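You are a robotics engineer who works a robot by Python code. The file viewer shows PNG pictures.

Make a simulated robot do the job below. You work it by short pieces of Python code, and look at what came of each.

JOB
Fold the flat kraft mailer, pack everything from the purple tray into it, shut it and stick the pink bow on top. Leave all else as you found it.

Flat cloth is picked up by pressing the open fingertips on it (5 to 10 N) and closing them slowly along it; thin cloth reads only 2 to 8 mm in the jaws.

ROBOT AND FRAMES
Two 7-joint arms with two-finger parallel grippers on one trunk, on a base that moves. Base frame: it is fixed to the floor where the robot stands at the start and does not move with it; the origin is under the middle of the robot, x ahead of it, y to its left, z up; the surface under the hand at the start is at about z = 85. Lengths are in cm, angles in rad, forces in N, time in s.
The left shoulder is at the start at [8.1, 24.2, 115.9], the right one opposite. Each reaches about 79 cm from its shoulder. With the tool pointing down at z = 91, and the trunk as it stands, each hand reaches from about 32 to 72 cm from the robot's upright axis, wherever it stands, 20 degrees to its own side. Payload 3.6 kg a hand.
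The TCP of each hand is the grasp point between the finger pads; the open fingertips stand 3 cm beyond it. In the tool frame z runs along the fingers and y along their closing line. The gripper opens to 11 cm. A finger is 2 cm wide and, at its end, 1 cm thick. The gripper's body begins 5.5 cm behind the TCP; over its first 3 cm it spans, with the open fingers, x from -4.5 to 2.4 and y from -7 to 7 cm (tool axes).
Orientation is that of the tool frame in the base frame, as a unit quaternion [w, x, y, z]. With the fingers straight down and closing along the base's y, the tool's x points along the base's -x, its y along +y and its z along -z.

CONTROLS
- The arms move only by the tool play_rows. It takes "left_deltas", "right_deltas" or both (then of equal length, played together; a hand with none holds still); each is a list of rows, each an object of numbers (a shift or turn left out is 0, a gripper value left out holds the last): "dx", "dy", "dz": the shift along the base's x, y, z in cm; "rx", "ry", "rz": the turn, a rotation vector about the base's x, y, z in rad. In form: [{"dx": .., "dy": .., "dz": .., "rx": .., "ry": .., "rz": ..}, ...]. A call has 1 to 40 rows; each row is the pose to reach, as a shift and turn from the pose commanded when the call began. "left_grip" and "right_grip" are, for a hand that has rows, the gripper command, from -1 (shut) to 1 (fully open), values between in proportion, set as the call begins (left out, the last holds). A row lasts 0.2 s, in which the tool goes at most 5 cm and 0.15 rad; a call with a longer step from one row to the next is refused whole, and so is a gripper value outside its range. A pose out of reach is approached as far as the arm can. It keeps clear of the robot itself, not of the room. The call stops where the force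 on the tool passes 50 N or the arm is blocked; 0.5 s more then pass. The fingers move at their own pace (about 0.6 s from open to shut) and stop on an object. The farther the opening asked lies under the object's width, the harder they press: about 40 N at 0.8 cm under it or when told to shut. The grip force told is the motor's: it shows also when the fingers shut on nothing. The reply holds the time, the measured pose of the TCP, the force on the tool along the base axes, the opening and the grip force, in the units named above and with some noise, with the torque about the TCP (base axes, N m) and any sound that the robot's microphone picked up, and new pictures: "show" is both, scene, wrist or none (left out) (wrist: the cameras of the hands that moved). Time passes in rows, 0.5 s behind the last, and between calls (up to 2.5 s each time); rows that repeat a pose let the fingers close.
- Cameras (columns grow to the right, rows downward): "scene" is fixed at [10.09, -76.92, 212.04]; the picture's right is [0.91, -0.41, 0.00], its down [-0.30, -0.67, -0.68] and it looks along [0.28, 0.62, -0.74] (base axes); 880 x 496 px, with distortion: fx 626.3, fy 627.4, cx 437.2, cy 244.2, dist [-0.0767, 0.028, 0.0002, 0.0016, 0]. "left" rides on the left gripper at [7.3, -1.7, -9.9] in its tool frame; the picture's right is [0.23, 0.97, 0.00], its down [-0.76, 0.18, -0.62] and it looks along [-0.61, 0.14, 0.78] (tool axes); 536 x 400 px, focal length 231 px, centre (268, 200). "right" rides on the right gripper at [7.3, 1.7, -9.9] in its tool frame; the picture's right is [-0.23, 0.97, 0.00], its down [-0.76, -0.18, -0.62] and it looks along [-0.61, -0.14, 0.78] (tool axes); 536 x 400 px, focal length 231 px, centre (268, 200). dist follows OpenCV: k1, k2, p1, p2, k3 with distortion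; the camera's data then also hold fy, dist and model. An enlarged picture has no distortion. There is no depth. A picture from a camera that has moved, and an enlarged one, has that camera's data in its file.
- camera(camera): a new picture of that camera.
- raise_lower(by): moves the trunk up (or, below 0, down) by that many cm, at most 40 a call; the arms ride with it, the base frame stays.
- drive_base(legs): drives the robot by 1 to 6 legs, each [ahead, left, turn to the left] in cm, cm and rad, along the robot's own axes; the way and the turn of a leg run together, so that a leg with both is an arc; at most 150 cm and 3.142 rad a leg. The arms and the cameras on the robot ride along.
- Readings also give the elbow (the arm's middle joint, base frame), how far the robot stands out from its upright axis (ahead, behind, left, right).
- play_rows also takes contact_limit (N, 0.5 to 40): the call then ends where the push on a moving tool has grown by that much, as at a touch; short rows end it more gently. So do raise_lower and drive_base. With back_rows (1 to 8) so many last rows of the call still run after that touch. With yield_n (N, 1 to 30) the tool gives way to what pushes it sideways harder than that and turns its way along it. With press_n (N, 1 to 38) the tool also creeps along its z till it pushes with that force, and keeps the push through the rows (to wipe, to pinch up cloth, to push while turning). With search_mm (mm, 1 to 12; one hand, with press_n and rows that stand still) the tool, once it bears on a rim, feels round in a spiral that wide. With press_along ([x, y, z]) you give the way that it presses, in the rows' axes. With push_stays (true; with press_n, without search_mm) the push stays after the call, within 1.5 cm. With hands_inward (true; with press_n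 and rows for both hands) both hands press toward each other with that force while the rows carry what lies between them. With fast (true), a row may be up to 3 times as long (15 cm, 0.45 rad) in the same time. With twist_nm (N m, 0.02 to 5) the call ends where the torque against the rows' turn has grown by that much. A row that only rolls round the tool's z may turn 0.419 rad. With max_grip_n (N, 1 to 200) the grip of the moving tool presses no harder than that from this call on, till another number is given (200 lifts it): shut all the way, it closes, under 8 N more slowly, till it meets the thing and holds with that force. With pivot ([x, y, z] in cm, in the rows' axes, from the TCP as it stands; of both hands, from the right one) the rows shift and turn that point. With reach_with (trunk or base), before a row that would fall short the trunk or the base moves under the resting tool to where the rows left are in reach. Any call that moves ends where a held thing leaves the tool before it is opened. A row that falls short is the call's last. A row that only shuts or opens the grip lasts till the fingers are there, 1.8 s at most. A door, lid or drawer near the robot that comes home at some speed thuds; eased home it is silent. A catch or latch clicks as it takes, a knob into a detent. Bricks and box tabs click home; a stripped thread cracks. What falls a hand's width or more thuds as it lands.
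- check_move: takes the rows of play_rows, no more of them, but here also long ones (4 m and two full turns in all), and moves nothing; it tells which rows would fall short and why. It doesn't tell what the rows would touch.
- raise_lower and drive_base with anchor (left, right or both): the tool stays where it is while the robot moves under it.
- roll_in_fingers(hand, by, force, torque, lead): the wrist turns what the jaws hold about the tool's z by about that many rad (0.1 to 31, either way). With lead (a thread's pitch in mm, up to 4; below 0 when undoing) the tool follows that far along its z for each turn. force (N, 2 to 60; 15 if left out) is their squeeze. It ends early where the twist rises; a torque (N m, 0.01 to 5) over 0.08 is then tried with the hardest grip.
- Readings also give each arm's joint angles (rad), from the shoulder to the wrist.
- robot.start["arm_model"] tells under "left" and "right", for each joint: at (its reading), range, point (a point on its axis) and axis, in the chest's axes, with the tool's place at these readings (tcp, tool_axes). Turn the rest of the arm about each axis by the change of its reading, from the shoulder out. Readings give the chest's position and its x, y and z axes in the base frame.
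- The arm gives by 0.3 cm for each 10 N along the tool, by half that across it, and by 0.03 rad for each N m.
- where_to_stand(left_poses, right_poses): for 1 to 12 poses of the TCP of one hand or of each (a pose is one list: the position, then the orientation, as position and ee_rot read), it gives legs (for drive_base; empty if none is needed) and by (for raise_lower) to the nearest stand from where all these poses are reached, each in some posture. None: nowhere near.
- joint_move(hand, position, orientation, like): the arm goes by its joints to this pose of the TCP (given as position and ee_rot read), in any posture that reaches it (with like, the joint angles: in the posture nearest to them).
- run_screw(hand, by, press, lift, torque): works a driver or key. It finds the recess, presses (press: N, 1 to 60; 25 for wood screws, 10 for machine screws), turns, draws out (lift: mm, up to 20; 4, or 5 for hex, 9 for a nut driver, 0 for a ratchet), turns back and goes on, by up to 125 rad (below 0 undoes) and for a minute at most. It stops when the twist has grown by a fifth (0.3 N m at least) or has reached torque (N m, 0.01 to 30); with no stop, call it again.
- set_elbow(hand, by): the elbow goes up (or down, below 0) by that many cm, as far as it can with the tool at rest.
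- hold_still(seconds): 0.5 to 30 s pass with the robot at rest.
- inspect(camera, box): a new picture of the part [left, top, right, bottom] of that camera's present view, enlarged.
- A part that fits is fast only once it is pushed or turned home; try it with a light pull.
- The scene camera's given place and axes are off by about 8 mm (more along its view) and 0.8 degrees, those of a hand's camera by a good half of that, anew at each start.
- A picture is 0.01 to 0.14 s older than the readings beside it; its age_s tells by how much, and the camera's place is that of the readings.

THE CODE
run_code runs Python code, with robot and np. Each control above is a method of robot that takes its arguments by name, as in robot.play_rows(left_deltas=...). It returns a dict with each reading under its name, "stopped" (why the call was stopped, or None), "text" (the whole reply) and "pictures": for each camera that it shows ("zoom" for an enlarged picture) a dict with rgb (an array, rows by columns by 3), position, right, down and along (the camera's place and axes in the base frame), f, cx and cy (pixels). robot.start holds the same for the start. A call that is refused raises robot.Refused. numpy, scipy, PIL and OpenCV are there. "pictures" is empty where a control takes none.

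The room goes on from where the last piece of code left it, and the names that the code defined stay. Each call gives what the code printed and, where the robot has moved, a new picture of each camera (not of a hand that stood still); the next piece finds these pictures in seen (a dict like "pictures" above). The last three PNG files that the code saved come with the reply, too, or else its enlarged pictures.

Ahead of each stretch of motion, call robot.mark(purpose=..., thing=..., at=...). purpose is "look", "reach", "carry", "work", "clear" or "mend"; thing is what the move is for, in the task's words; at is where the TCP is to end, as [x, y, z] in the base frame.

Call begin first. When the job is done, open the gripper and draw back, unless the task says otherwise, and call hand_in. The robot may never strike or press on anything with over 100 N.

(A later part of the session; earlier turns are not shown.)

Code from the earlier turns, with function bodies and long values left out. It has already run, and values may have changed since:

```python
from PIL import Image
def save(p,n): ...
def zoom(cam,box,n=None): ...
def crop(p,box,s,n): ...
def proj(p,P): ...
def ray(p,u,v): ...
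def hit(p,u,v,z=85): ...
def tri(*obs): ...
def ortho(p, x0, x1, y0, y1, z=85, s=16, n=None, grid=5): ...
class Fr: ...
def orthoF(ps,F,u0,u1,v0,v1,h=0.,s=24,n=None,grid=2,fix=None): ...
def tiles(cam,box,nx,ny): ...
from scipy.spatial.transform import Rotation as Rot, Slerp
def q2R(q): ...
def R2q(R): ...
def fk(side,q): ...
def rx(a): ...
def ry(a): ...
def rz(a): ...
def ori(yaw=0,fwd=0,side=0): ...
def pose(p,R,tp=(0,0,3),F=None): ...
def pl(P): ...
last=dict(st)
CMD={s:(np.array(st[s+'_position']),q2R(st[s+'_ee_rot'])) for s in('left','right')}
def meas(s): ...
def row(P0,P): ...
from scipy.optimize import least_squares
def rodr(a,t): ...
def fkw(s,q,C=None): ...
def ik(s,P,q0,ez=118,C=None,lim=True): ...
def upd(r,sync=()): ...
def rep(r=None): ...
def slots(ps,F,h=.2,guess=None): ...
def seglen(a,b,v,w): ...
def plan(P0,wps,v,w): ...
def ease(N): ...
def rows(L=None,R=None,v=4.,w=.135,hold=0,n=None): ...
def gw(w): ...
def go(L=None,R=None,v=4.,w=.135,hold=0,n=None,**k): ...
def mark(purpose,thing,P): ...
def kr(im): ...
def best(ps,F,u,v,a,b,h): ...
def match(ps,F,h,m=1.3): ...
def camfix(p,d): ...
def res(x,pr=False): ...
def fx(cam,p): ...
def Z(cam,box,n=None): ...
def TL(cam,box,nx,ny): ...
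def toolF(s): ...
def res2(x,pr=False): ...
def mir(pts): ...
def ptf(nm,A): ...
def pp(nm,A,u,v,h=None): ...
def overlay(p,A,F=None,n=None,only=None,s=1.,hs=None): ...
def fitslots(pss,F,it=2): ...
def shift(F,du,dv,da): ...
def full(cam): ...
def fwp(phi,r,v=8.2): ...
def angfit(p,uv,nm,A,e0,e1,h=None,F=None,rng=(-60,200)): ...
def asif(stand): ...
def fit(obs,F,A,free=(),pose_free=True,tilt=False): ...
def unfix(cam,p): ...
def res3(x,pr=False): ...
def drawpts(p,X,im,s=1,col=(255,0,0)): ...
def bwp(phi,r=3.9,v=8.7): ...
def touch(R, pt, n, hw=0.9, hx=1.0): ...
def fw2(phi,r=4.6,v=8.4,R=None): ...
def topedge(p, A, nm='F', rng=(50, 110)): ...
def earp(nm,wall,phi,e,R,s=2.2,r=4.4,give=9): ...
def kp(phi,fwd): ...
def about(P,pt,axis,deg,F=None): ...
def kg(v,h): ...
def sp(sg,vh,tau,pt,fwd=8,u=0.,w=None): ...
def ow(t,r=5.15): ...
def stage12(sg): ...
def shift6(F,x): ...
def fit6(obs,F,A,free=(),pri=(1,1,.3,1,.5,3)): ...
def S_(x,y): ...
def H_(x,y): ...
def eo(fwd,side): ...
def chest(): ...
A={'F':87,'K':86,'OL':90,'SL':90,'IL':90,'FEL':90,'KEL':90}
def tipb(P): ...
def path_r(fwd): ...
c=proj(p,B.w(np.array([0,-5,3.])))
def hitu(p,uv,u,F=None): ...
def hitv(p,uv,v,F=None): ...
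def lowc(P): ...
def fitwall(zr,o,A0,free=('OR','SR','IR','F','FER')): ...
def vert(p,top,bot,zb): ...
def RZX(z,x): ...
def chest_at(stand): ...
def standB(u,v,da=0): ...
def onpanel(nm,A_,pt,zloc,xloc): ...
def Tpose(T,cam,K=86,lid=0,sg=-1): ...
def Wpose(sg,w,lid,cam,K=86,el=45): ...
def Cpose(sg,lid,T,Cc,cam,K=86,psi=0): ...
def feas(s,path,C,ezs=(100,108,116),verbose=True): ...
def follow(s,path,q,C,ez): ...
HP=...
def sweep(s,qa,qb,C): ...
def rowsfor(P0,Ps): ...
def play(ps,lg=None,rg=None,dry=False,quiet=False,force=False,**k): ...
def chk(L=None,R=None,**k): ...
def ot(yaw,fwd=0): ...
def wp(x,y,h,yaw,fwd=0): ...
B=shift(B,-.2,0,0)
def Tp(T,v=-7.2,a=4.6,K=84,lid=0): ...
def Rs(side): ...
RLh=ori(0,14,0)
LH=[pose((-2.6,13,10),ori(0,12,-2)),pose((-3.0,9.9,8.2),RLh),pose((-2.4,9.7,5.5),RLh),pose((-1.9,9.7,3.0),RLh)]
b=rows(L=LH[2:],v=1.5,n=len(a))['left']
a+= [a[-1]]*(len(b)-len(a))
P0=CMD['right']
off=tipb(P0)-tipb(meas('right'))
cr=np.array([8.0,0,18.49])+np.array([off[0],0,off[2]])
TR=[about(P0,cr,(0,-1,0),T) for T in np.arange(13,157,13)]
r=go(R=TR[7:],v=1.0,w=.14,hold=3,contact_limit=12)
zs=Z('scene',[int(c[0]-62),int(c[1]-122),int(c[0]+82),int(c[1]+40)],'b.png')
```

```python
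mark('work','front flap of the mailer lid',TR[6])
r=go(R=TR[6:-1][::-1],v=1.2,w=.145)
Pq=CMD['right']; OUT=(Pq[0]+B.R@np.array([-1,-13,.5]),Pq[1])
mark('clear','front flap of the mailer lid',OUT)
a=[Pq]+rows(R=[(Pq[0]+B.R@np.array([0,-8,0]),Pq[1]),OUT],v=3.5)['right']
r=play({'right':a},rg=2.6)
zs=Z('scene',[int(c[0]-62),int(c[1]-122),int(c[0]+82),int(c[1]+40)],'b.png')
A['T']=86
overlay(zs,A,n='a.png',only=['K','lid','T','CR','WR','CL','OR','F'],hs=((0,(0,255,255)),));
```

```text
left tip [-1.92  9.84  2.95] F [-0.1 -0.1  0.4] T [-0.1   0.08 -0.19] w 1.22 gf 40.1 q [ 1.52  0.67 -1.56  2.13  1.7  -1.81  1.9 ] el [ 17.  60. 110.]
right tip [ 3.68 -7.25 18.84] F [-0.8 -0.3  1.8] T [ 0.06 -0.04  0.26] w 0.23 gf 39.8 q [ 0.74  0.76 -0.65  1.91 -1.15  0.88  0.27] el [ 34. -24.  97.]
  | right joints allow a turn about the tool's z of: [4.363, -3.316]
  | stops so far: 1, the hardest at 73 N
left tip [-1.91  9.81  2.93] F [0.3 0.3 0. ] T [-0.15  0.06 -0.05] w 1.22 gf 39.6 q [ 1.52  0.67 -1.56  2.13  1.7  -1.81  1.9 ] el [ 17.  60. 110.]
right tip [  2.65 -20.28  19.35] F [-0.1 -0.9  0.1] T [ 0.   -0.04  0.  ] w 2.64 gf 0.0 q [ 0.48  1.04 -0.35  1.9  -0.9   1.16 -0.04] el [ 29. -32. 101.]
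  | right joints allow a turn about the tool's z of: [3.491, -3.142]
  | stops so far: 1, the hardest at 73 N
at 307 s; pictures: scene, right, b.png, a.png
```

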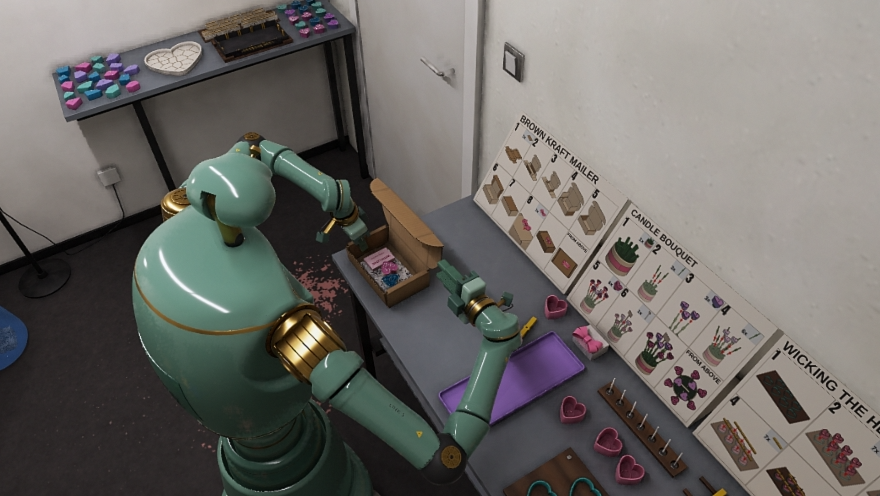

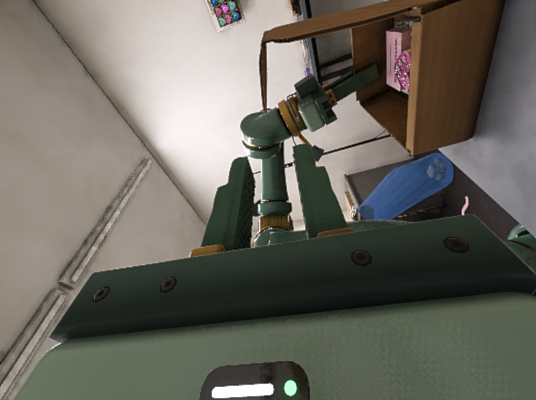

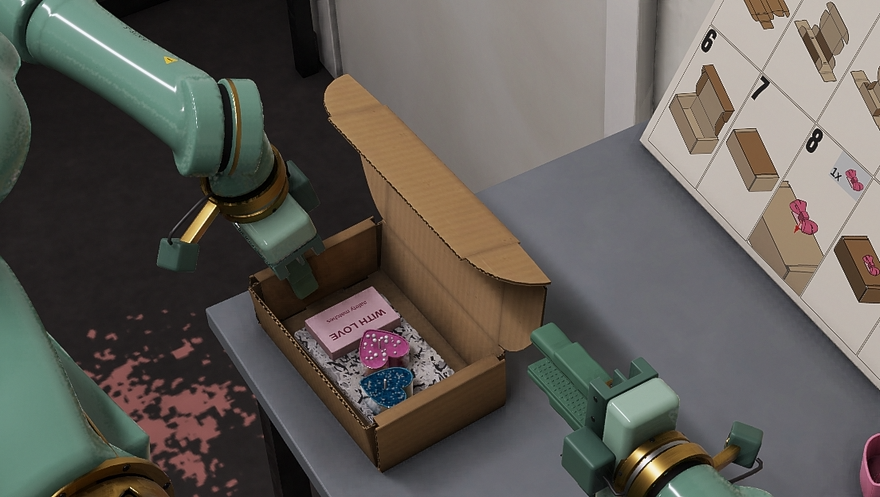

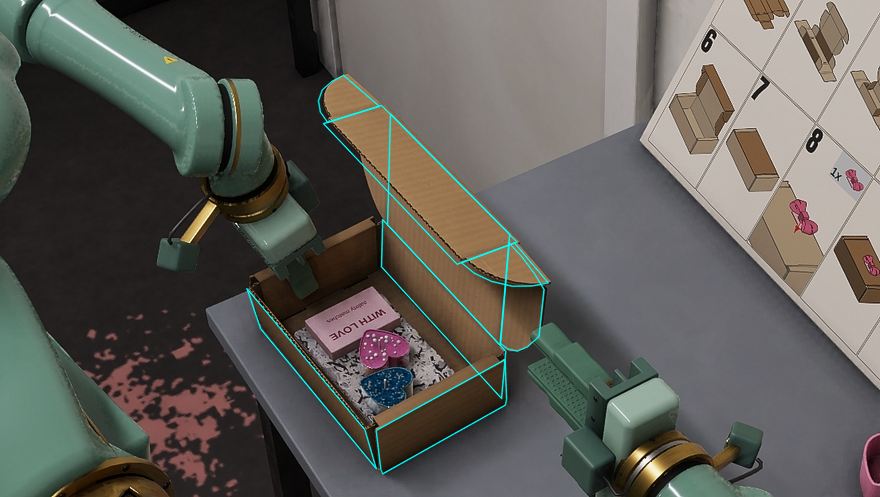

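```python
A['T']=82
def Wp(sg,w,lid,K=84,el=45,s=6.5,d=2.2,back=0.):
    nm='WL' if sg>0 else 'WR'; e=np.radians(el)
    return onpanel(nm,{'K':K,'lid':lid,nm:w},(12+s+back*np.sin(e),sg*(8.75+d+back*np.cos(e))),(-np.sin(e),-sg*np.cos(e),0),(-np.cos(e),sg*np.sin(e),0))
ST=standB(-55,0); C2=chest_at(ST); print(ST)
x,y,a_=last['robot x, y, heading']; Fn=Fr(x,y,a_,0); print(x,y,a_,'leg',Fn.l(np.array([ST[0],ST[1],0])).round(1),ST[2]-a_)
qa=np.array(last['right_joint angles'])
def sweep(s,qa,qb,C):
    p0=fkw(s,qa,C)[0]; p1=fkw(s,qb,C)[0]
    for t in np.linspace(0,1,11):
        p,R,pts,_=fkw(s,qa+(qb-qa)*t,C); X=HP@R.T+p; Xb=np.array([B.l(x) for x in X])
        print(round(t,1),B.l(p+3*R[:,2]).round(0),'min',Xb.min(0).round(0),'max',Xb.max(0).round(0),'el',B.l(pts[3]).round(0),'dev',np.linalg.norm(p-(p0+(p1-p0)*t)).round(0))
for back in(6,12):
  for ez in(108,114):
    qb,e,el=ik('right',Wp(-1,0,0,back=back),np.array([1.4,.5,-1,1.1,2.4,-1.7,-.5]),ez,C2); print(back,ez,qb.round(2),round(e,2))
qb,e,el=ik('right',Wp(-1,0,0,back=12),np.array([1.4,.5,-1,1.1,2.4,-1.7,-.5]),110,C2)
sweep('right',qa,qb,C2)
p=full('scene')
for v in(-15,0,12):
    pass
E0=np.array([32.3,5,85.]);E1=np.array([32.3-.124*30,35,85.]); print(B.l(E0),B.l(E1))
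```

```text
(np.float64(-13.67021425531312), np.float64(16.401631993215123), np.float64(0.2020317807580188))
-2.43 10.53 0.331 leg [-8.7  9.2  0. ] -0.1289682192419812
6 108 [ 1.38  0.36 -0.53  0.91  2.31 -2.26 -0.27] 0.0
6 114 [ 1.64  0.54 -1.28  0.91  2.68 -1.8  -0.6 ] 0.0
12 108 [ 1.45  0.24 -0.09  0.78  2.37 -2.86  0.1 ] 0.0
12 114 [ 1.61  0.5  -0.92  0.77  2.61 -2.17 -0.4 ] 0.0
0.0 [ -9. -18.  19.] min [-16. -35.  12.] max [ -1. -18.  27.] el [-39. -51.  16.] dev 0.0
0.1 [  1. -23.  27.] min [ -8. -39.  17.] max [  4. -21.  33.] el [-37. -49.  15.] dev 11.0
0.2 [ 10. -31.  31.] min [ -2. -44.  20.] max [ 11. -28.  36.] el [-34. -48.  14.] dev 20.0
0.3 [ 16. -40.  31.] min [  3. -48.  18.] max [ 17. -33.  36.] el [-31. -46.  14.] dev 27.0
0.4 [ 20. -45.  27.] min [  5. -51.  16.] max [ 21. -36.  34.] el [-29. -44.  15.] dev 31.0
0.5 [ 22. -45.  21.] min [  4. -52.  15.] max [ 22. -36.  30.] el [-26. -42.  15.] dev 30.0
0.6 [ 21. -40.  17.] min [  4. -49.  15.] max [ 22. -33.  27.] el [-24. -40.  17.] dev 26.0
0.7 [ 19. -34.  15.] min [  3. -45.  14.] max [ 21. -28.  26.] el [-22. -38.  18.] dev 19.0
0.8 [ 15. -27.  16.] min [  2. -40.  15.] max [ 19. -23.  29.] el [-19. -36.  20.] dev 12.0
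0.9 [ 11. -22.  18.] min [  2. -38.  17.] max [ 18. -20.  31.] el [-18. -34.  23.] dev 5.0
1.0 [  8. -19.  21.] min [  2. -36.  20.] max [ 17. -19.  33.] el [-17. -31.  25.] dev 0.0
[-12.25263216 -20.39412547   0.        ] [-9.87716472  9.74215756  0.        ]
at 307 s; pictures: none, as the robot has not moved
```

```python
LUP=[pose((-2.6,9.75,6),RLh),pose((-3.1,10.5,8.3),RLh),pose((-3,15,10.5),ori(0,12,-8))]
mark('clear','left wall of the mailer',LUP[-1])
a=[CMD['left']]+rows(L=LUP,v=3)['left']
r=play({'left':a},lg=2.6,quiet=True)
leg=Fn.l(np.array([ST[0],ST[1],0]))
robot.mark(purpose='reach',thing='side wings of the mailer lid',at=[float(v) for v in Wp(-1,0,0)[0]])
r=upd(robot.drive_base(legs=[[float(leg[0]),float(leg[1]),float(ST[2]-a_)]]),sync=('left','right')); rep(r); print(r['robot x, y, heading'])
```

```text
left tip [-9.73 18.38 10.51] F [ 0.5  0.6 -0.5] T [-0.01 -0.04 -0.01] w 2.58 gf 0.1 q [ 1.62  0.93 -1.4   2.2   1.97 -1.76  1.68] el [  6.  70. 114.]
right tip [ -8.61 -17.37  19.35] F [ 0.1  0.1 -0.1] T [-0.01  0.02 -0.01] w 2.64 gf 0.0 q [ 0.48  1.04 -0.35  1.9  -0.9   1.16 -0.04] el [ 13. -29. 101.]
  | stops so far: 1, the hardest at 73 N
[-12.95, 17.09, 0.209]
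at 310 s; pictures: scene, right, left
```

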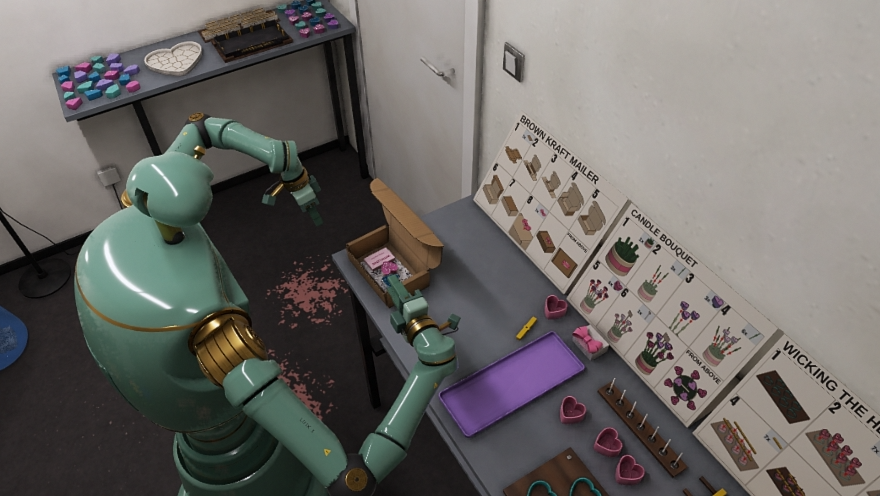

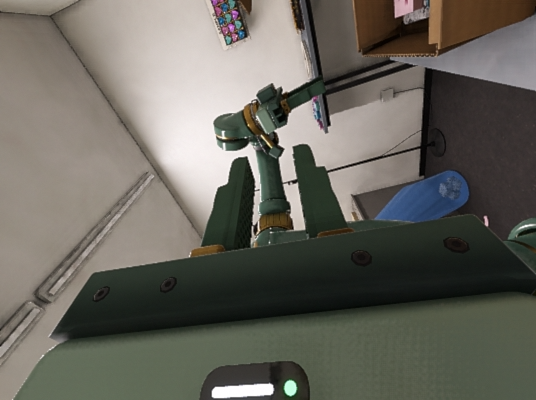

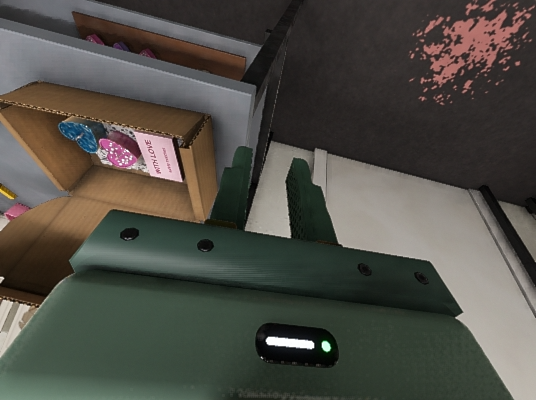

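```python
C=chest(); qa=np.array(last['right_joint angles'])
PRW=Wp(-1,0,0,back=6); PLW=Wp(1,0,0,back=6)
qb,e,el=ik('right',PRW,np.array([1.4,.5,-1,1.1,2.4,-1.7,-.5]),109,C); print(qb.round(2),tipb(PRW))
def armfor(s,tip,w3,q0,ez):
    def f(q):
        p,R,pts,_=fkw(s,np.r_[q,w3],C); return np.r_[p+3*R[:,2]-B.w(np.array(tip,float)),.1*(pts[3,2]-ez)]
    r=least_squares(f,q0[:4]); return np.r_[r.x,w3]
from scipy.interpolate import PchipInterpolator as PC
def flip(j6=-.7,j5a=-.9,n=26):
    t=[0,.2,.36,.55,.75,1]
    w=PC(t,[qa[4:],(j5a,.3,-.05),(j5a+.25,j6*.75,-.1),(.6,j6,-.2),(1.9,j6-.35,-.3),qb[4:]])
    tp=PC([0,.3,.6,.85,1],[tipb(meas('right')),(-3,-23,21),(6,-25,21),(8.5,-20,19),tipb(PRW)]); ez=PC([0,1],[101,109])
    q=qa; Ps=[];Q=[]
    for f in np.linspace(0,1,n+1)[1:]:
        q=armfor('right',tp(f),w(f),q,ez(f)); p,R,pts,_=fkw('right',q,C); Ps.append((p,R)); Q.append(q)
    Ps[-1]=PRW
    return Ps,np.array(Q)
Ps,Q=flip()
for P,q in list(zip(Ps,Q))[1::2]:
    Xb=np.array([B.l(x) for x in HP@P[1].T+P[0]]); print(tipb(P),(P[1][:,2]@B.R).round(2),q.round(1),Xb[:,2].min().round(0))
print('turn',sum(Rot.from_matrix(b[1]@a[1].T).magnitude() for a,b in zip([CMD['right']]+Ps,Ps)))
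WING=lambda sg:[Wp(sg,w,0) for w in(0,23,45,68,90)]+[Wp(sg,90,l,K) for l,K in((20,88),(43,90))]
print(chk(R=Ps+WING(-1)))
```

```text
[ 1.41  0.44 -0.69  0.93  2.39 -2.15 -0.34] [  7.92 -15.19  16.61]
[ -7.48 -19.2   19.97] [ 0.36  0.93 -0.02] [ 0.3  1.1 -0.1  2.  -0.9  0.8 -0. ] 13.0
[ -6.11 -20.82  20.51] [0.57 0.82 0.  ] [ 0.1  1.1 -0.   2.2 -0.9  0.5 -0. ] 13.0
[ -4.54 -22.14  20.88] [0.74 0.67 0.06] [-0.   1.1 -0.   2.3 -0.9  0.1 -0.1] 12.0
[ -2.82 -23.08  21.  ] [0.87 0.48 0.13] [ 0.1  1.2 -0.3  2.3 -0.8 -0.3 -0.1] 11.0
[ -0.5  -23.82  21.  ] [0.92 0.37 0.12] [ 0.3  1.2 -0.5  2.3 -0.6 -0.6 -0.1] 11.0
[  2.22 -24.45  21.  ] [ 0.95  0.33 -0.01] [ 0.5  1.2 -0.6  2.3 -0.1 -0.6 -0.2] 14.0
[  4.68 -24.88  21.  ] [ 0.92  0.34 -0.17] [ 0.7  1.2 -0.6  2.2  0.5 -0.7 -0.2] 15.0
[  6.23 -24.97  20.99] [ 0.85  0.41 -0.33] [ 0.8  1.1 -0.6  2.1  1.1 -0.8 -0.2] 17.0
[  7.31 -24.    20.62] [ 0.7   0.56 -0.44] [ 1.   1.1 -0.6  1.9  1.6 -0.9 -0.3] 17.0
[  8.15 -22.16  19.9 ] [ 0.55  0.67 -0.5 ] [ 1.1  1.  -0.7  1.7  2.  -1.1 -0.3] 18.0
[  8.5  -20.1   19.04] [ 0.36  0.73 -0.58] [ 1.3  0.8 -0.8  1.5  2.2 -1.4 -0.3] 19.0
[  8.39 -17.87  17.99] [ 0.14  0.75 -0.65] [ 1.4  0.7 -0.8  1.2  2.3 -1.7 -0.3] 18.0
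[  7.92 -15.19  16.61] [-0.07  0.71 -0.7 ] [ 1.4  0.4 -0.7  0.9  2.4 -2.2 -0.3] 16.0
turn 3.9024177417252726
every row is in reach
at 310 s; pictures: scene
```

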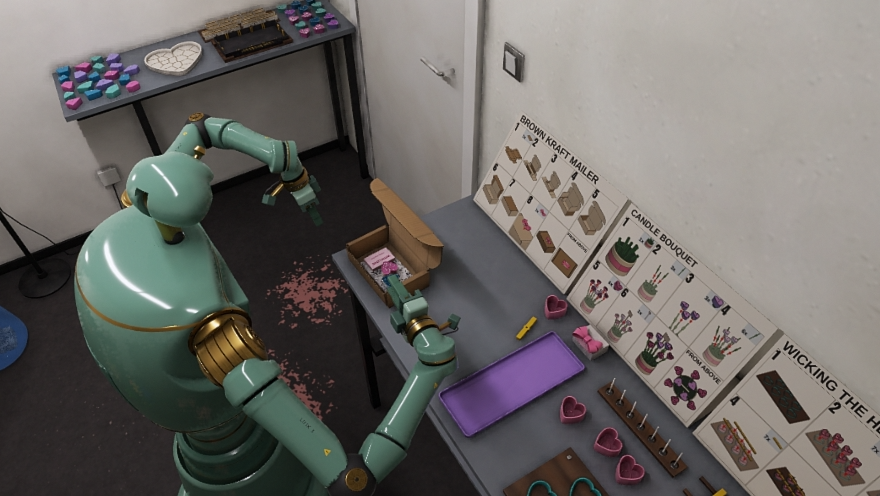

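```python
print('direct',chk(R=[Ps[-5],PRW]+WING(-1))[:260])
aR=rows(R=Ps,v=3,w=.147)['right']; print(len(aR))
def Cp(sg,lid,T,Cc,K=90,psi=10,a=2.3,d=2.5,back=0.):
    nm='CL' if sg>0 else 'CR'; e=np.radians(psi)
    return onpanel(nm,{'K':K,'lid':lid,'T':T,nm:Cc},(24.63+a+back*np.cos(e),sg*(9.92+d-back*np.sin(e))),(-np.cos(e),sg*np.sin(e),0),(np.sin(e),sg*np.cos(e),0))
EAR=lambda sg:[Cp(sg,43,47,0,back=5),Cp(sg,43,47,90),Cp(sg,90,0,90),Cp(sg,90,18,90)]
print('loop',chk(R=aR+WING(-1)[1::2]+WING(-1)[-1:]+EAR(-1))[:400])
LP=[pose((-2,21,15),RZX((0.15,-.4,-.9),(-.7,.65,-.3))),Wp(1,0,0,back=9.5),PLW]
print('left',chk(L=LP+WING(1)+EAR(1))[:400])
print('both',chk(L=LP+WING(1)+[WING(1)[-1]]*0,R=[Ps[8],Ps[15],PRW]+WING(-1))[:400])
```

```text
direct right hand would fall short: row 6, 7, 8, 9 (row 6: joint 5, 7 at its end (1 is at the shoulder); short by 0.7 cm and 0.122 rad; another posture of the arm reaches the last pose; with reach_with the robot looks for a place from which the rows are in reach)
28
loop right hand would fall short: row 33 (row 33: the arm would meet the robot's body; short by 0.7 cm and 0.105 rad; another posture of the arm reaches the last pose; with reach_with the robot looks for a place from which the rows are in reach)
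left left hand would fall short: row 11, 12 (row 11: the arm would meet the robot's body; short by 1.6 cm and 0.227 rad; another posture of the arm reaches the last pose; with reach_with the robot looks for a place from which the rows are in reach)
both every row is in reach
at 310 s; pictures: scene
```

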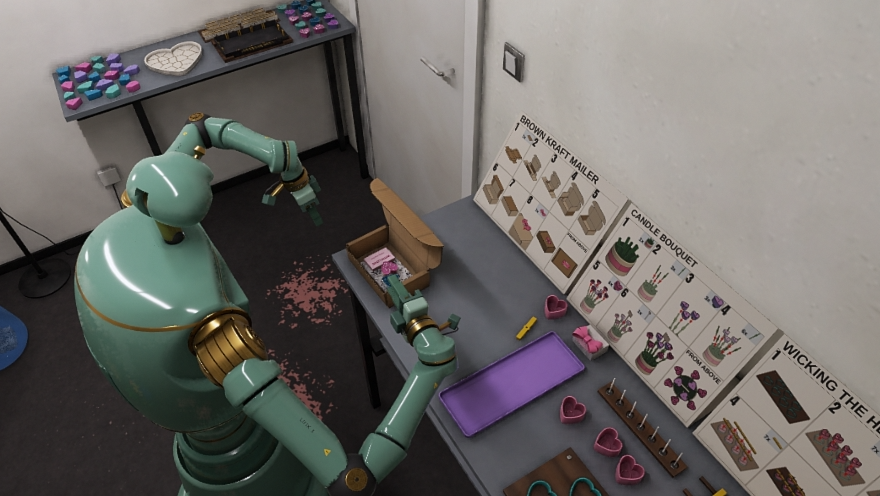

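```python
sl=Slerp([0,1],Rot.from_matrix([CMD['left'][1],PLW[1]]))
def tp_(p,R): return (B.w(np.array(p,float))-3*R[:,2],R)
LP=[tp_((-3,21,15.5),sl(.4).as_matrix()),tp_((5,20.5,19),sl(.78).as_matrix()),Wp(1,0,0,back=9),PLW]
aL=rows(L=LP,v=3,w=.14,n=18)['left']; aL=[CMD['left']]*(len(aR)-len(aL))+aL
play({'left':aL,'right':aR},dry=True)
mark('reach','side wings of the mailer lid',PRW)
r=play({'left':aL,'right':aR})
pr=full('right'); pl_=full('left')
overlay(pr,A,n='a.png',only=['K','lid','T','CR','WR','OR','SR'],hs=((.15,(0,255,255)),),s=1.6)
overlay(pl_,A,n='c.png',only=['K','lid','T','CL','WL','OL','SL'],hs=((.15,(0,255,255)),),s=1.6)
zs=Z('scene',[int(c[0]-82),int(c[1]-132),int(c[0]+102),int(c[1]+40)],'b.png')
```

```text
28 rows: every row is in reach
left tip [ 7.92 15.34 16.53] F [ 0.5  0.6 -0.5] T [ 0.04 -0.02 -0.04] w 2.58 gf 0.1 q [ 1.5   0.48 -0.95  0.94  2.49 -1.96 -0.45] el [ 15.  60. 111.]
right tip [  7.9  -15.38  16.64] F [-0.4  0.8  0. ] T [-0.02  0.    0.03] w 2.64 gf 0.1 q [ 1.54  0.54 -1.04  0.95  2.57 -1.93 -0.49] el [ 30. -13. 112.]
  | left joints allow a turn about the tool's z of: [3.142, -3.665]
  | right joints allow a turn about the tool's z of: [3.665, -3.142]
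  | stops so far: 1, the hardest at 73 N
at 316 s; pictures: scene, right, left, a.png, c.png, b.png
```

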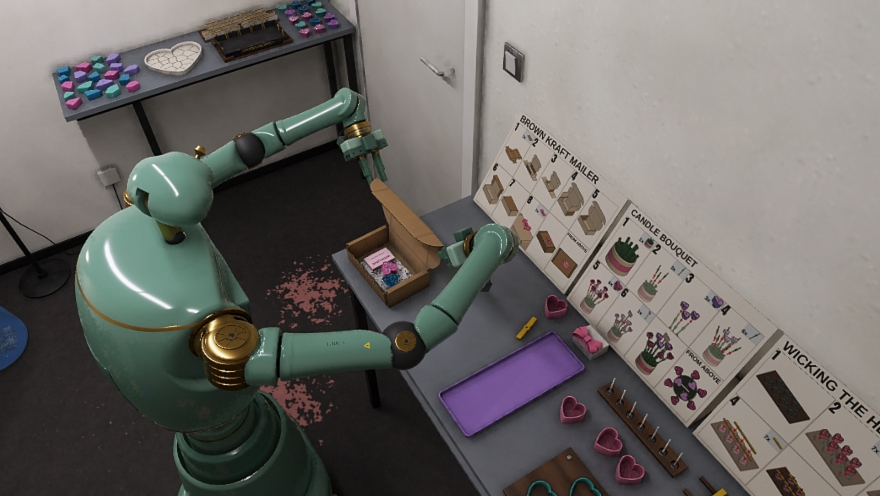

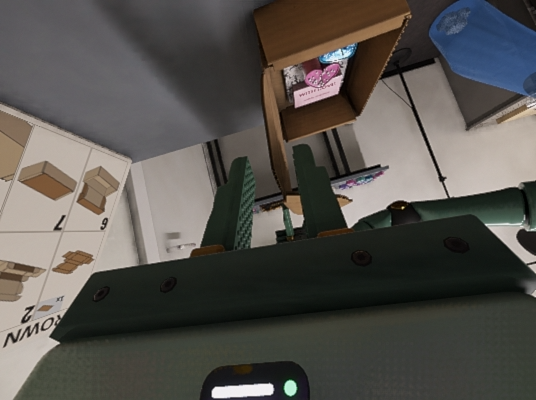

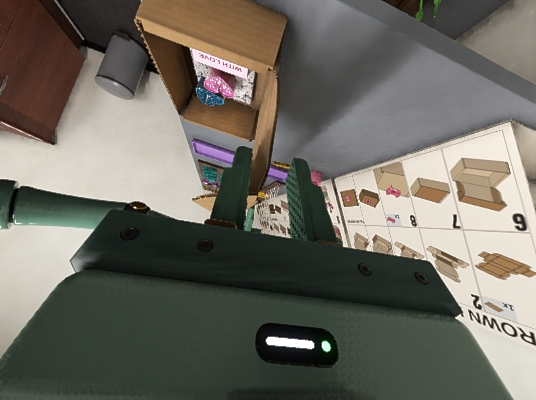

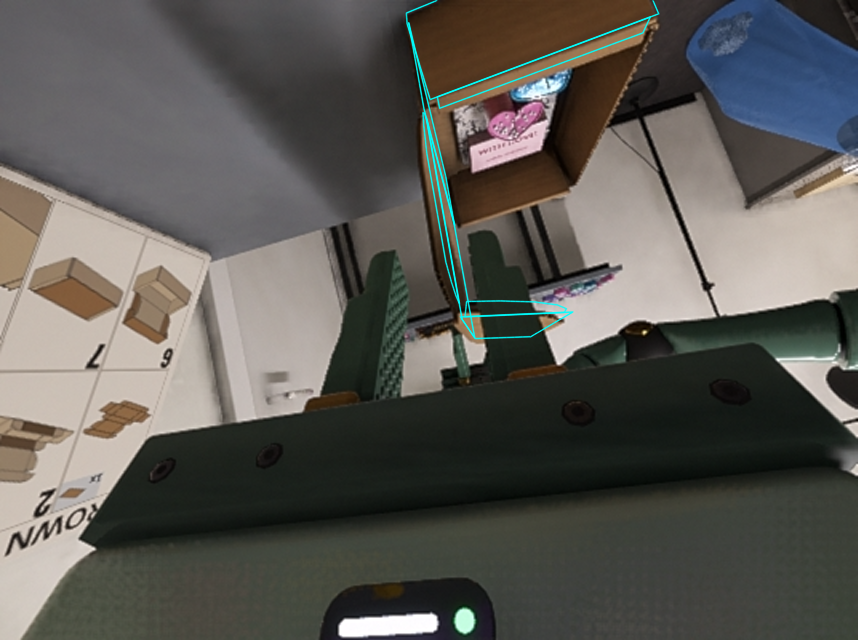

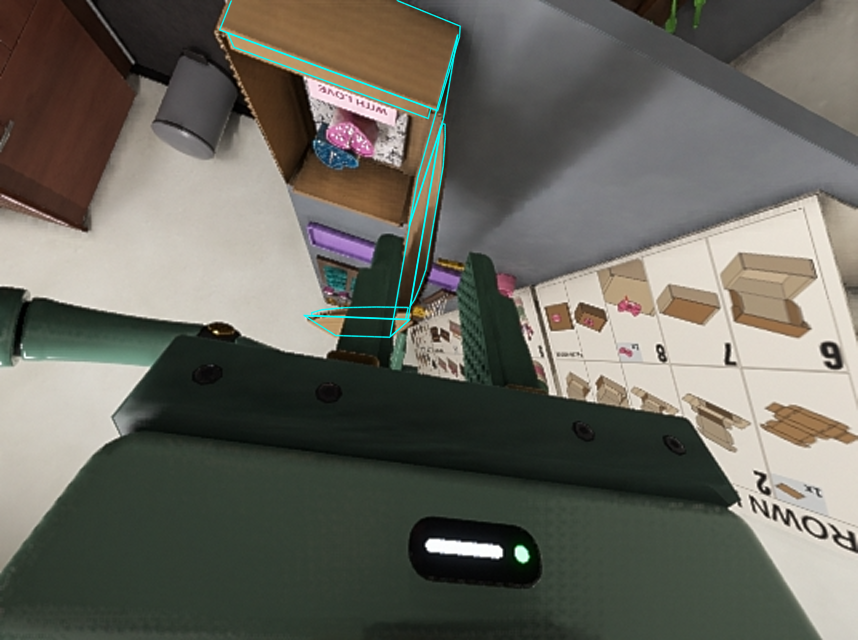

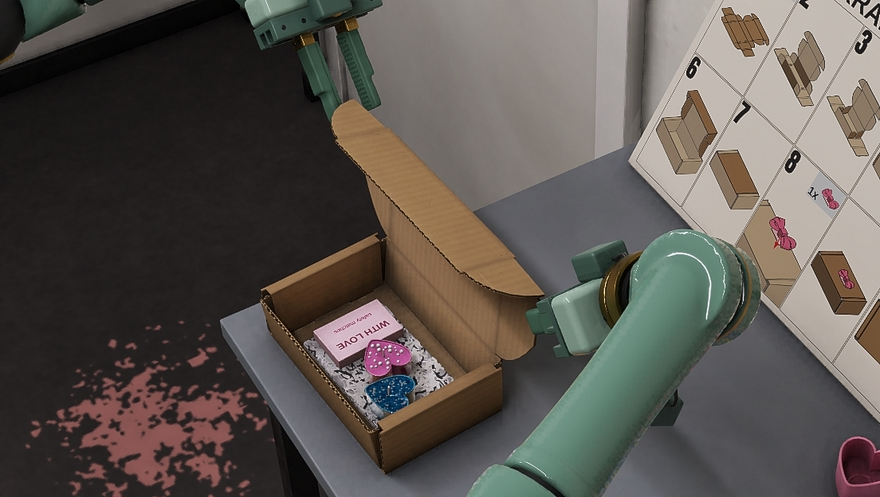

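```python
mark('reach','side wings of the mailer lid',Wp(-1,0,0))
r=go(L=[Wp(1,0,0)],R=[Wp(-1,0,0)],v=1.8,lg=2.0,rg=2.0,quiet=True)
r=play({'left':[CMD['left']],'right':[CMD['right']]},lg=0,rg=0,max_grip_n=38)
ws=np.arange(7.5,91,7.5)
mark('work','side wings of the mailer lid',Wp(-1,90,0))
r=go(L=[Wp(1,w,0) for w in ws],R=[Wp(-1,w,0) for w in ws],v=1.0,w=.11,contact_limit=14)
zs=Z('scene',[int(c[0]-82),int(c[1]-132),int(c[0]+102),int(c[1]+40)],'b.png')
```

```text
left tip [ 7.52 11.3  12.29] F [ 0.6 -2.3  0.2] T [ 0.04  0.01 -0.01] w 0.21 gf 40.1 q [ 1.41  0.43 -0.95  1.    2.37 -1.82 -0.48] el [ 16.  59. 108.]
right tip [  7.37 -10.98  12.53] F [-0.6  1.5 -0.3] T [ 0.02 -0.   -0.04] w 0.2 gf 40.3 q [ 1.44  0.49 -1.04  1.02  2.44 -1.78 -0.52] el [ 30. -11. 109.]
  | left joints allow a turn about the tool's z of: [2.967, -3.84]
  | right joints allow a turn about the tool's z of: [3.84, -2.967]
  | stops so far: 1, the hardest at 73 N
left tip [ 5.33  8.65 12.58] F [ 0.2 -5.6 -0.9] T [-0.1   0.17 -0.32] w 0.21 gf 40.0 q [ 1.51  0.45 -1.33  1.84  1.36 -1.92  1.9 ] el [ 16.  59. 110.]
right tip [ 5.07 -8.84 12.68] F [-0.5  5.6  0.6] T [ 0.1  -0.16  0.34] w 0.2 gf 40.0 q [ 1.59  0.52 -1.43  1.88  1.38 -1.83  1.91] el [ 30. -11. 112.]
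  | left joints allow a turn about the tool's z of: [4.887, -1.92]
  | right joints allow a turn about the tool's z of: [1.047, -4.887]
  | stops so far: 1, the hardest at 73 N
at 323 s; pictures: scene, right, left, b.png
```

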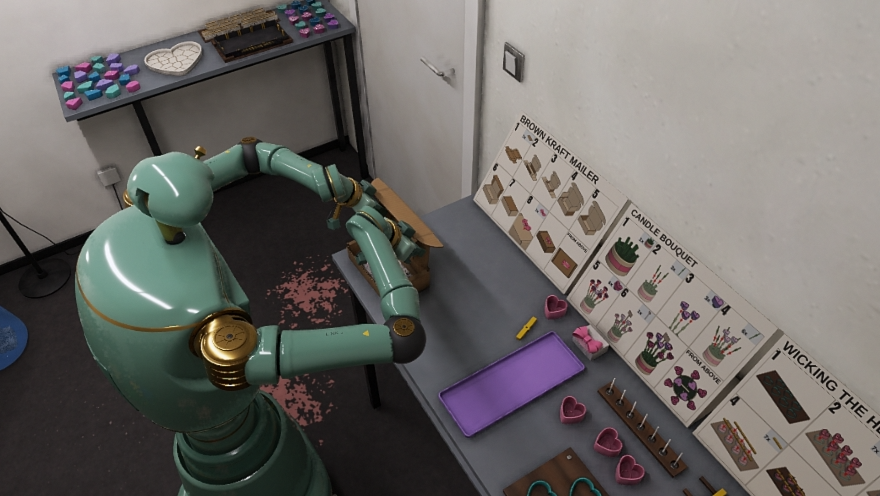

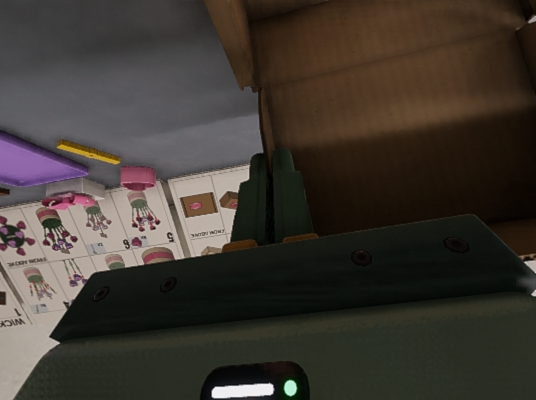

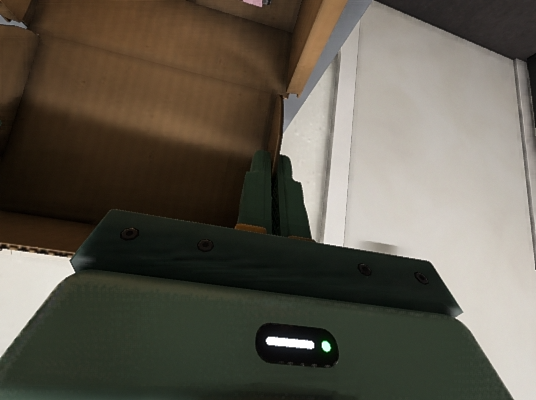

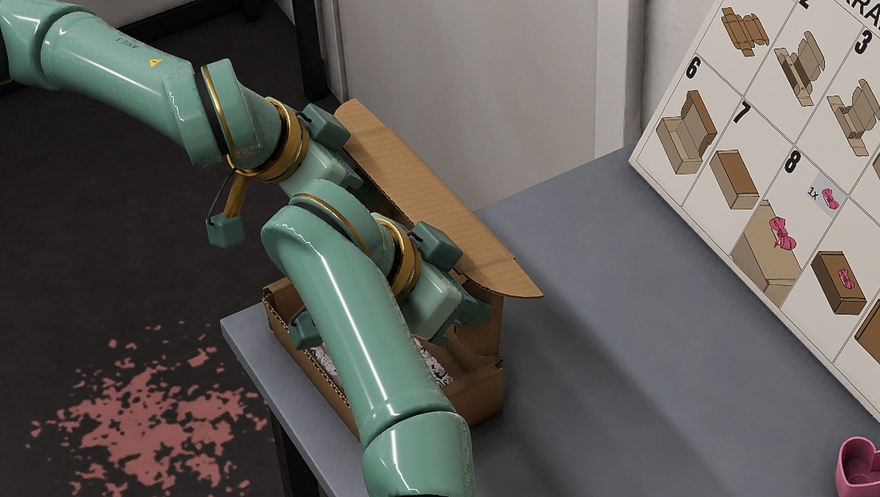

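```python
def dn(P,d): return (P[0]+np.array([0,0,-d]),P[1])
seq=[(0,86),(5,88),(12,90),(20,90),(28,90),(36,90),(43,90)]
def lidp(sg): 
    return [dn((P[0]+B.R@np.array([0,-sg*.1,0]),P[1]),.08) for P in [Wp(sg,90.5,l,K) for l,K in seq]]
mark('work','mailer lid',lidp(-1)[-1])
r=go(L=lidp(1),R=lidp(-1),v=1.0,w=.07,contact_limit=14)
zs=Z('scene',[int(c[0]-82),int(c[1]-92),int(c[0]+82),int(c[1]+50)],'b.png')
zr=Z('right',[130,0,410,210],'a.png'); zl=Z('left',[126,0,406,210],'c.png')
```

```text
left tip [0.07 8.85 9.12] F [-0.7 -1.1 -0.9] T [-0.02  0.01 -0.09] w 0.22 gf 39.8 q [ 1.21  0.48 -1.78  2.05  0.1  -2.04  2.42] el [ 12.  60. 101.]
right tip [-0.05 -8.64  9.28] F [0.8 0.9 1.5] T [-0.11  0.    0.04] w 0.2 gf 39.7 q [ 1.27  0.52 -1.85  2.09  0.15 -2.09  2.5 ] el [ 27. -12. 103.]
  | left joints allow a turn about the tool's z of: [6.283, -1.92]
  | right joints allow a turn about the tool's z of: [2.094, -6.283]
  | stops so far: 1, the hardest at 73 N
at 327 s; pictures: scene, right, left, b.png, a.png, c.png
```

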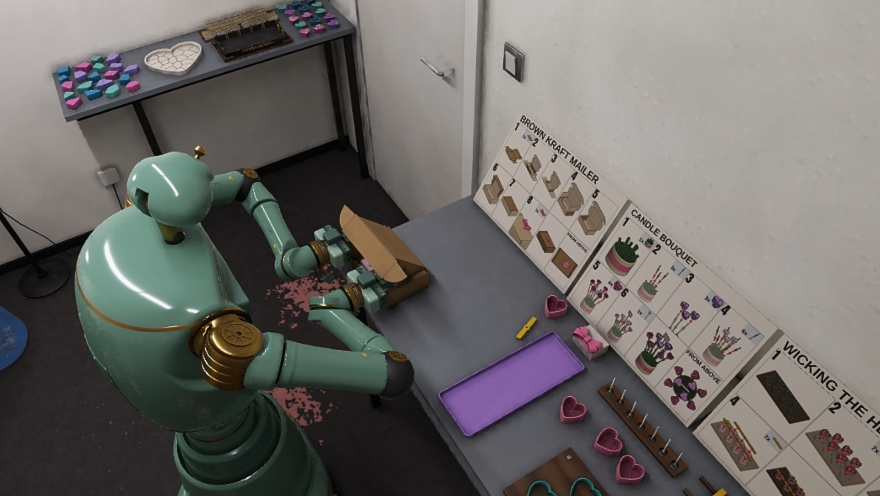

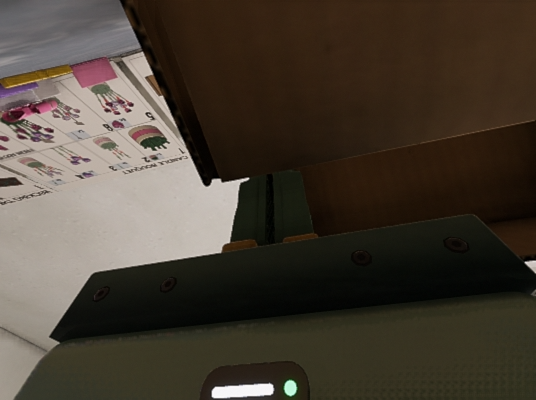

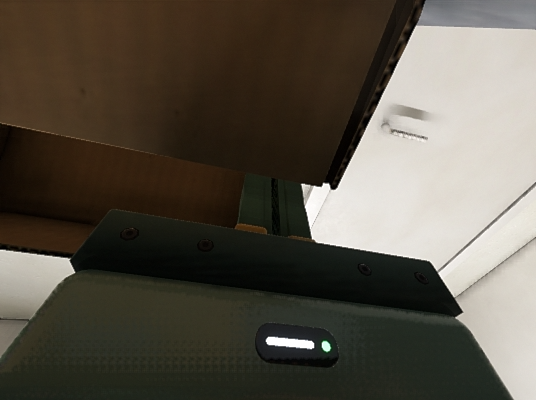

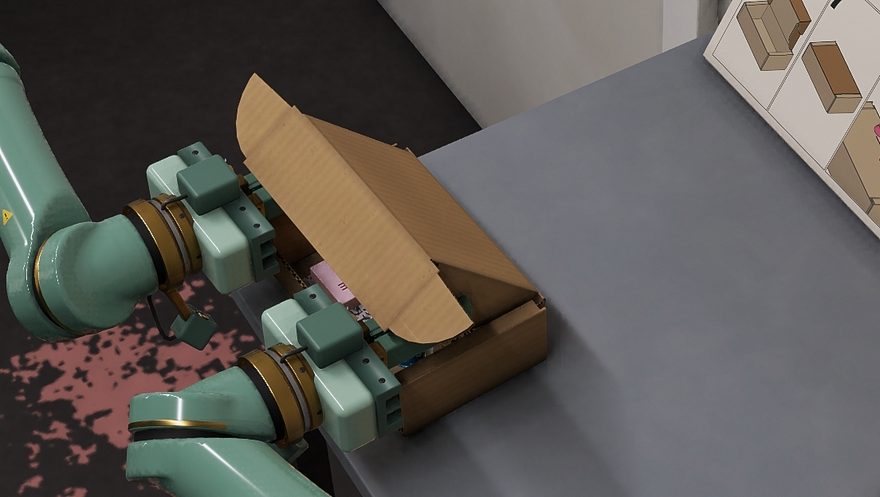

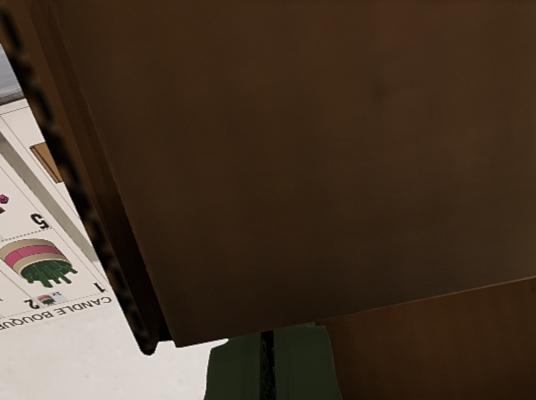

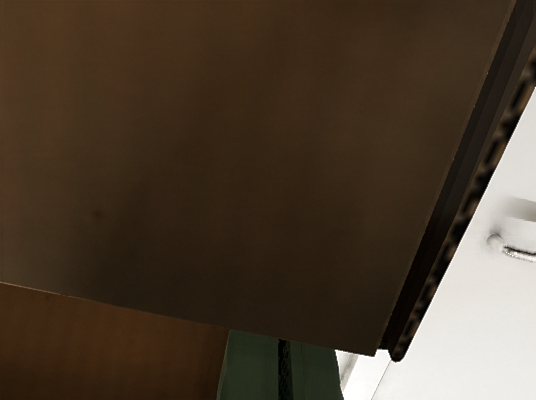

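```python
def bright(p,n,g=.55):
    im=(255*(p['rgb']/255.)**g).astype(np.uint8); Image.fromarray(im).save(n); return im
zr=Z('right',[150,100,270,190]); bright(zr,'a.png'); zl=Z('left',[290,105,410,195]); bright(zl,'c.png')
A.update(K=90,lid=43,T=82,WL=90,WR=90,F=86)
zs=Z('scene',[int(c[0]-50),int(c[1]-80),int(c[0]+50),int(c[1]+40)])
overlay(zs,A,n='b.png',only=['K','lid','T','CR','WR','CL','OR','SR'],hs=((0,(0,255,255)),));
```

```text
at 327 s; pictures: a.png, c.png, b.png
```

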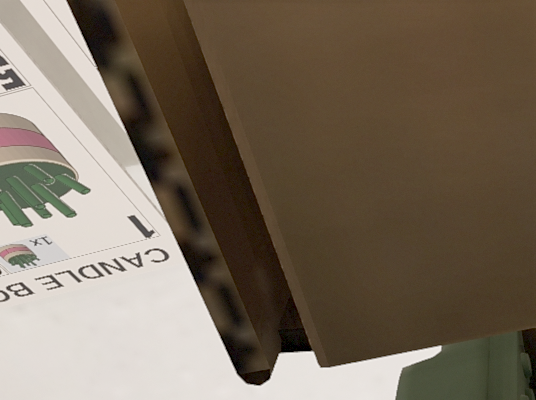

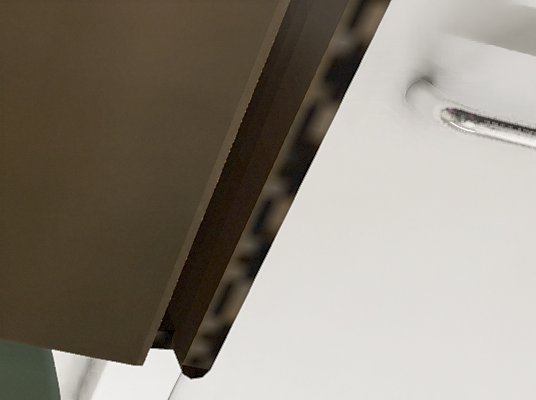

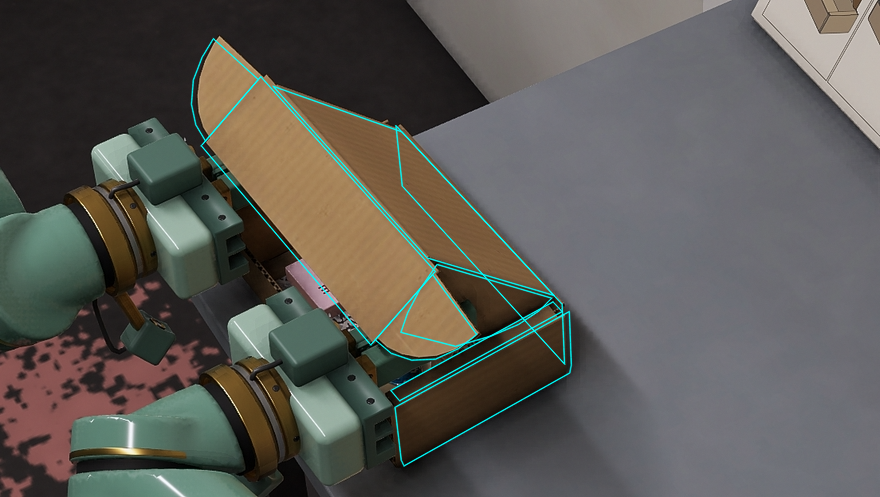

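```python
def mv(P,du=0,dv=0,dh=0): return (P[0]+B.R@np.array([du,dv,dh],float),P[1])
def earseq(sg,psi=10):
    G=Cp(sg,43,47,0,psi=psi)
    return [mv(Wp(sg,90,43,90),-7),mv(G,-3.5,0,-2),mv(G,.9,0,-1.8),G,Cp(sg,43,47,45,psi=psi),Cp(sg,43,47,90,psi=psi),Cp(sg,65,25,90,psi=psi),Cp(sg,90,0,90,psi=psi),Cp(sg,90,10,90,psi=psi),Cp(sg,90,20,90,psi=psi)]
x,y,a_=last['robot x, y, heading']; print(B.l(np.array([x,y,85])))
for d in(5,7,9,11):
    st=(x-d*np.cos(B.a),y-d*np.sin(B.a),a_); f=asif(st)
    print(d,chk(L=[f(P) for P in earseq(1)],R=[f(P) for P in earseq(-1)])[:330])
```

```text
[-54.13092957   0.50423586   0.        ]
5 every row is in reach
7 every row is in reach
9 every row is in reach
11 every row is in reach
at 327 s; pictures: scene
```

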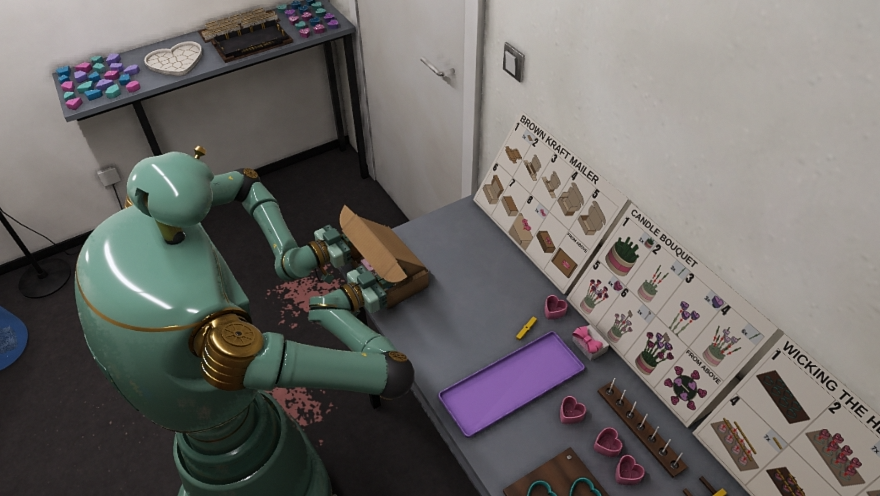

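```python
GR=Cp(-1,43,47,0)
mark('reach','right ear of the lid flap',GR)
r=play({'right':[CMD['right']]},rg=3.7,quiet=True)
offL=CMD['left'][0]-meas('left')[0]
r=upd(robot.drive_base(legs=[[-7.5,0,0]],anchor='left'),sync=('left','right')); rep(r); print(r['robot x, y, heading'])
zs=Z('scene',[int(c[0]-50),int(c[1]-80),int(c[0]+50),int(c[1]+40)])
overlay(zs,A,n='b.png',only=['K','lid','T','CR','WR','CL','OR','SR'],hs=((0,(0,255,255)),));
```

```text
left tip [-0.02  8.96  9.17] F [ 0.5 -0.2  0.9] T [0.16 0.09 0.  ] w 0.22 gf 40.1 q [ 1.35  0.44 -1.8   1.81  0.11 -1.78  2.41] el [  7.  57. 104.]
right tip [-7.78 -8.65  9.21] F [-0.5 -0.5  0.2] T [ 0.01 -0.01  0.01] w 3.72 gf 0.1 q [ 1.27  0.52 -1.85  2.09  0.15 -2.09  2.5 ] el [ 20. -14. 103.]
  | stops so far: 1, the hardest at 73 N
[-20.6, 15.99, 0.204]
at 330 s; pictures: scene, right, left, b.png
```

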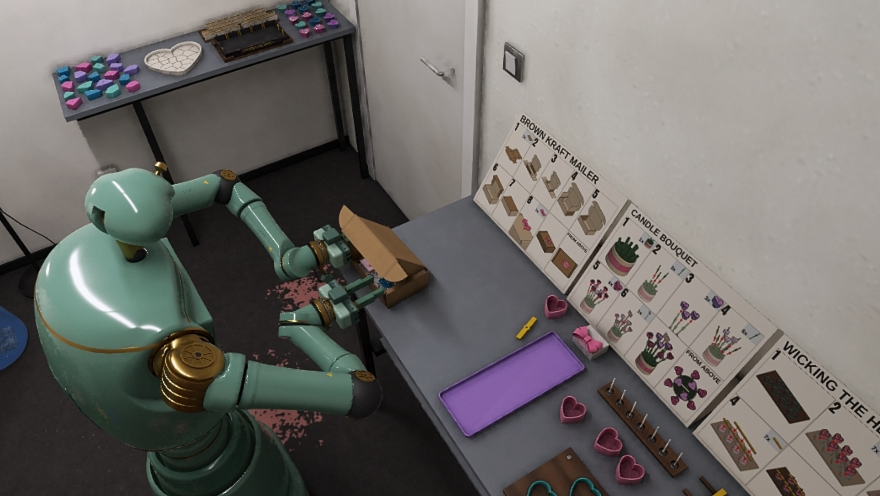

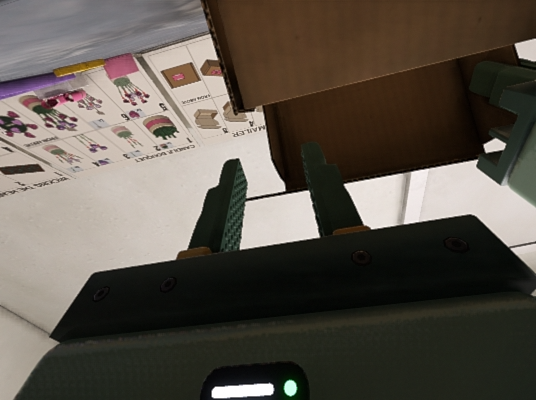

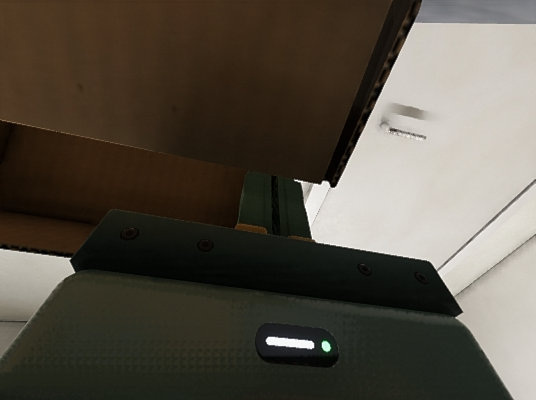

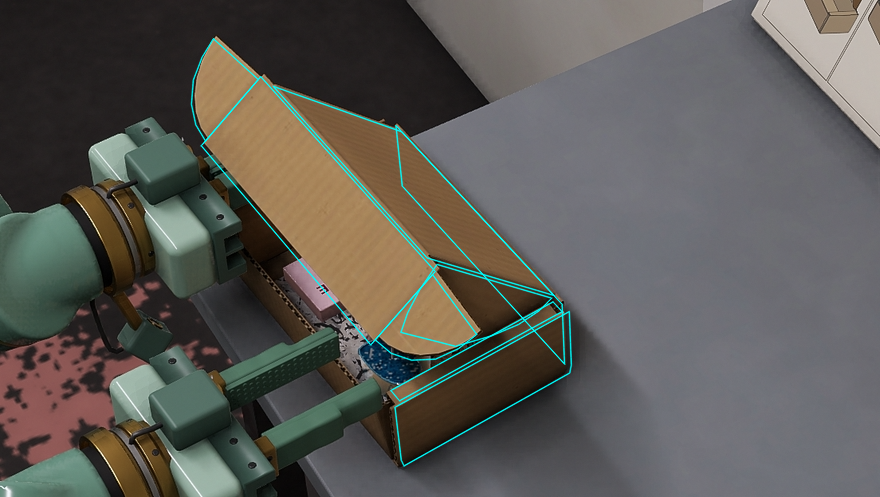

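```python
PE=mv(GR,-3.6,0,-1.9)
r=go(R=[PE],v=2,w=.145)
pr=full('right'); zr=Z('right',[130,20,410,230])
overlay(zr,A,n='a.png',only=['lid','T','CR','WR','OR','SR'],hs=((.15,(0,255,255)),))
zs=Z('scene',[int(c[0]-50),int(c[1]-80),int(c[0]+50),int(c[1]+40)],'b.png')
bright(zr,'c.png');
```

```text
left tip [0.   8.98 9.13] F [1.5 0.2 1.8] T [ 0.16  0.09 -0.01] w 0.22 gf 40.3 q [ 1.35  0.44 -1.8   1.81  0.11 -1.78  2.41] el [  7.  57. 104.]
right tip [ -8.2  -12.55  13.23] F [ 0.2  0.3 -0.2] T [-0.03 -0.    0.02] w 3.72 gf 0.1 q [ 1.52  0.48 -2.02  2.17  0.72 -2.61  1.42] el [ 22. -12. 108.]
  | right joints allow a turn about the tool's z of: [3.491, -5.236]
  | stops so far: 1, the hardest at 73 N
at 333 s; pictures: scene, right, a.png, b.png, c.png
```

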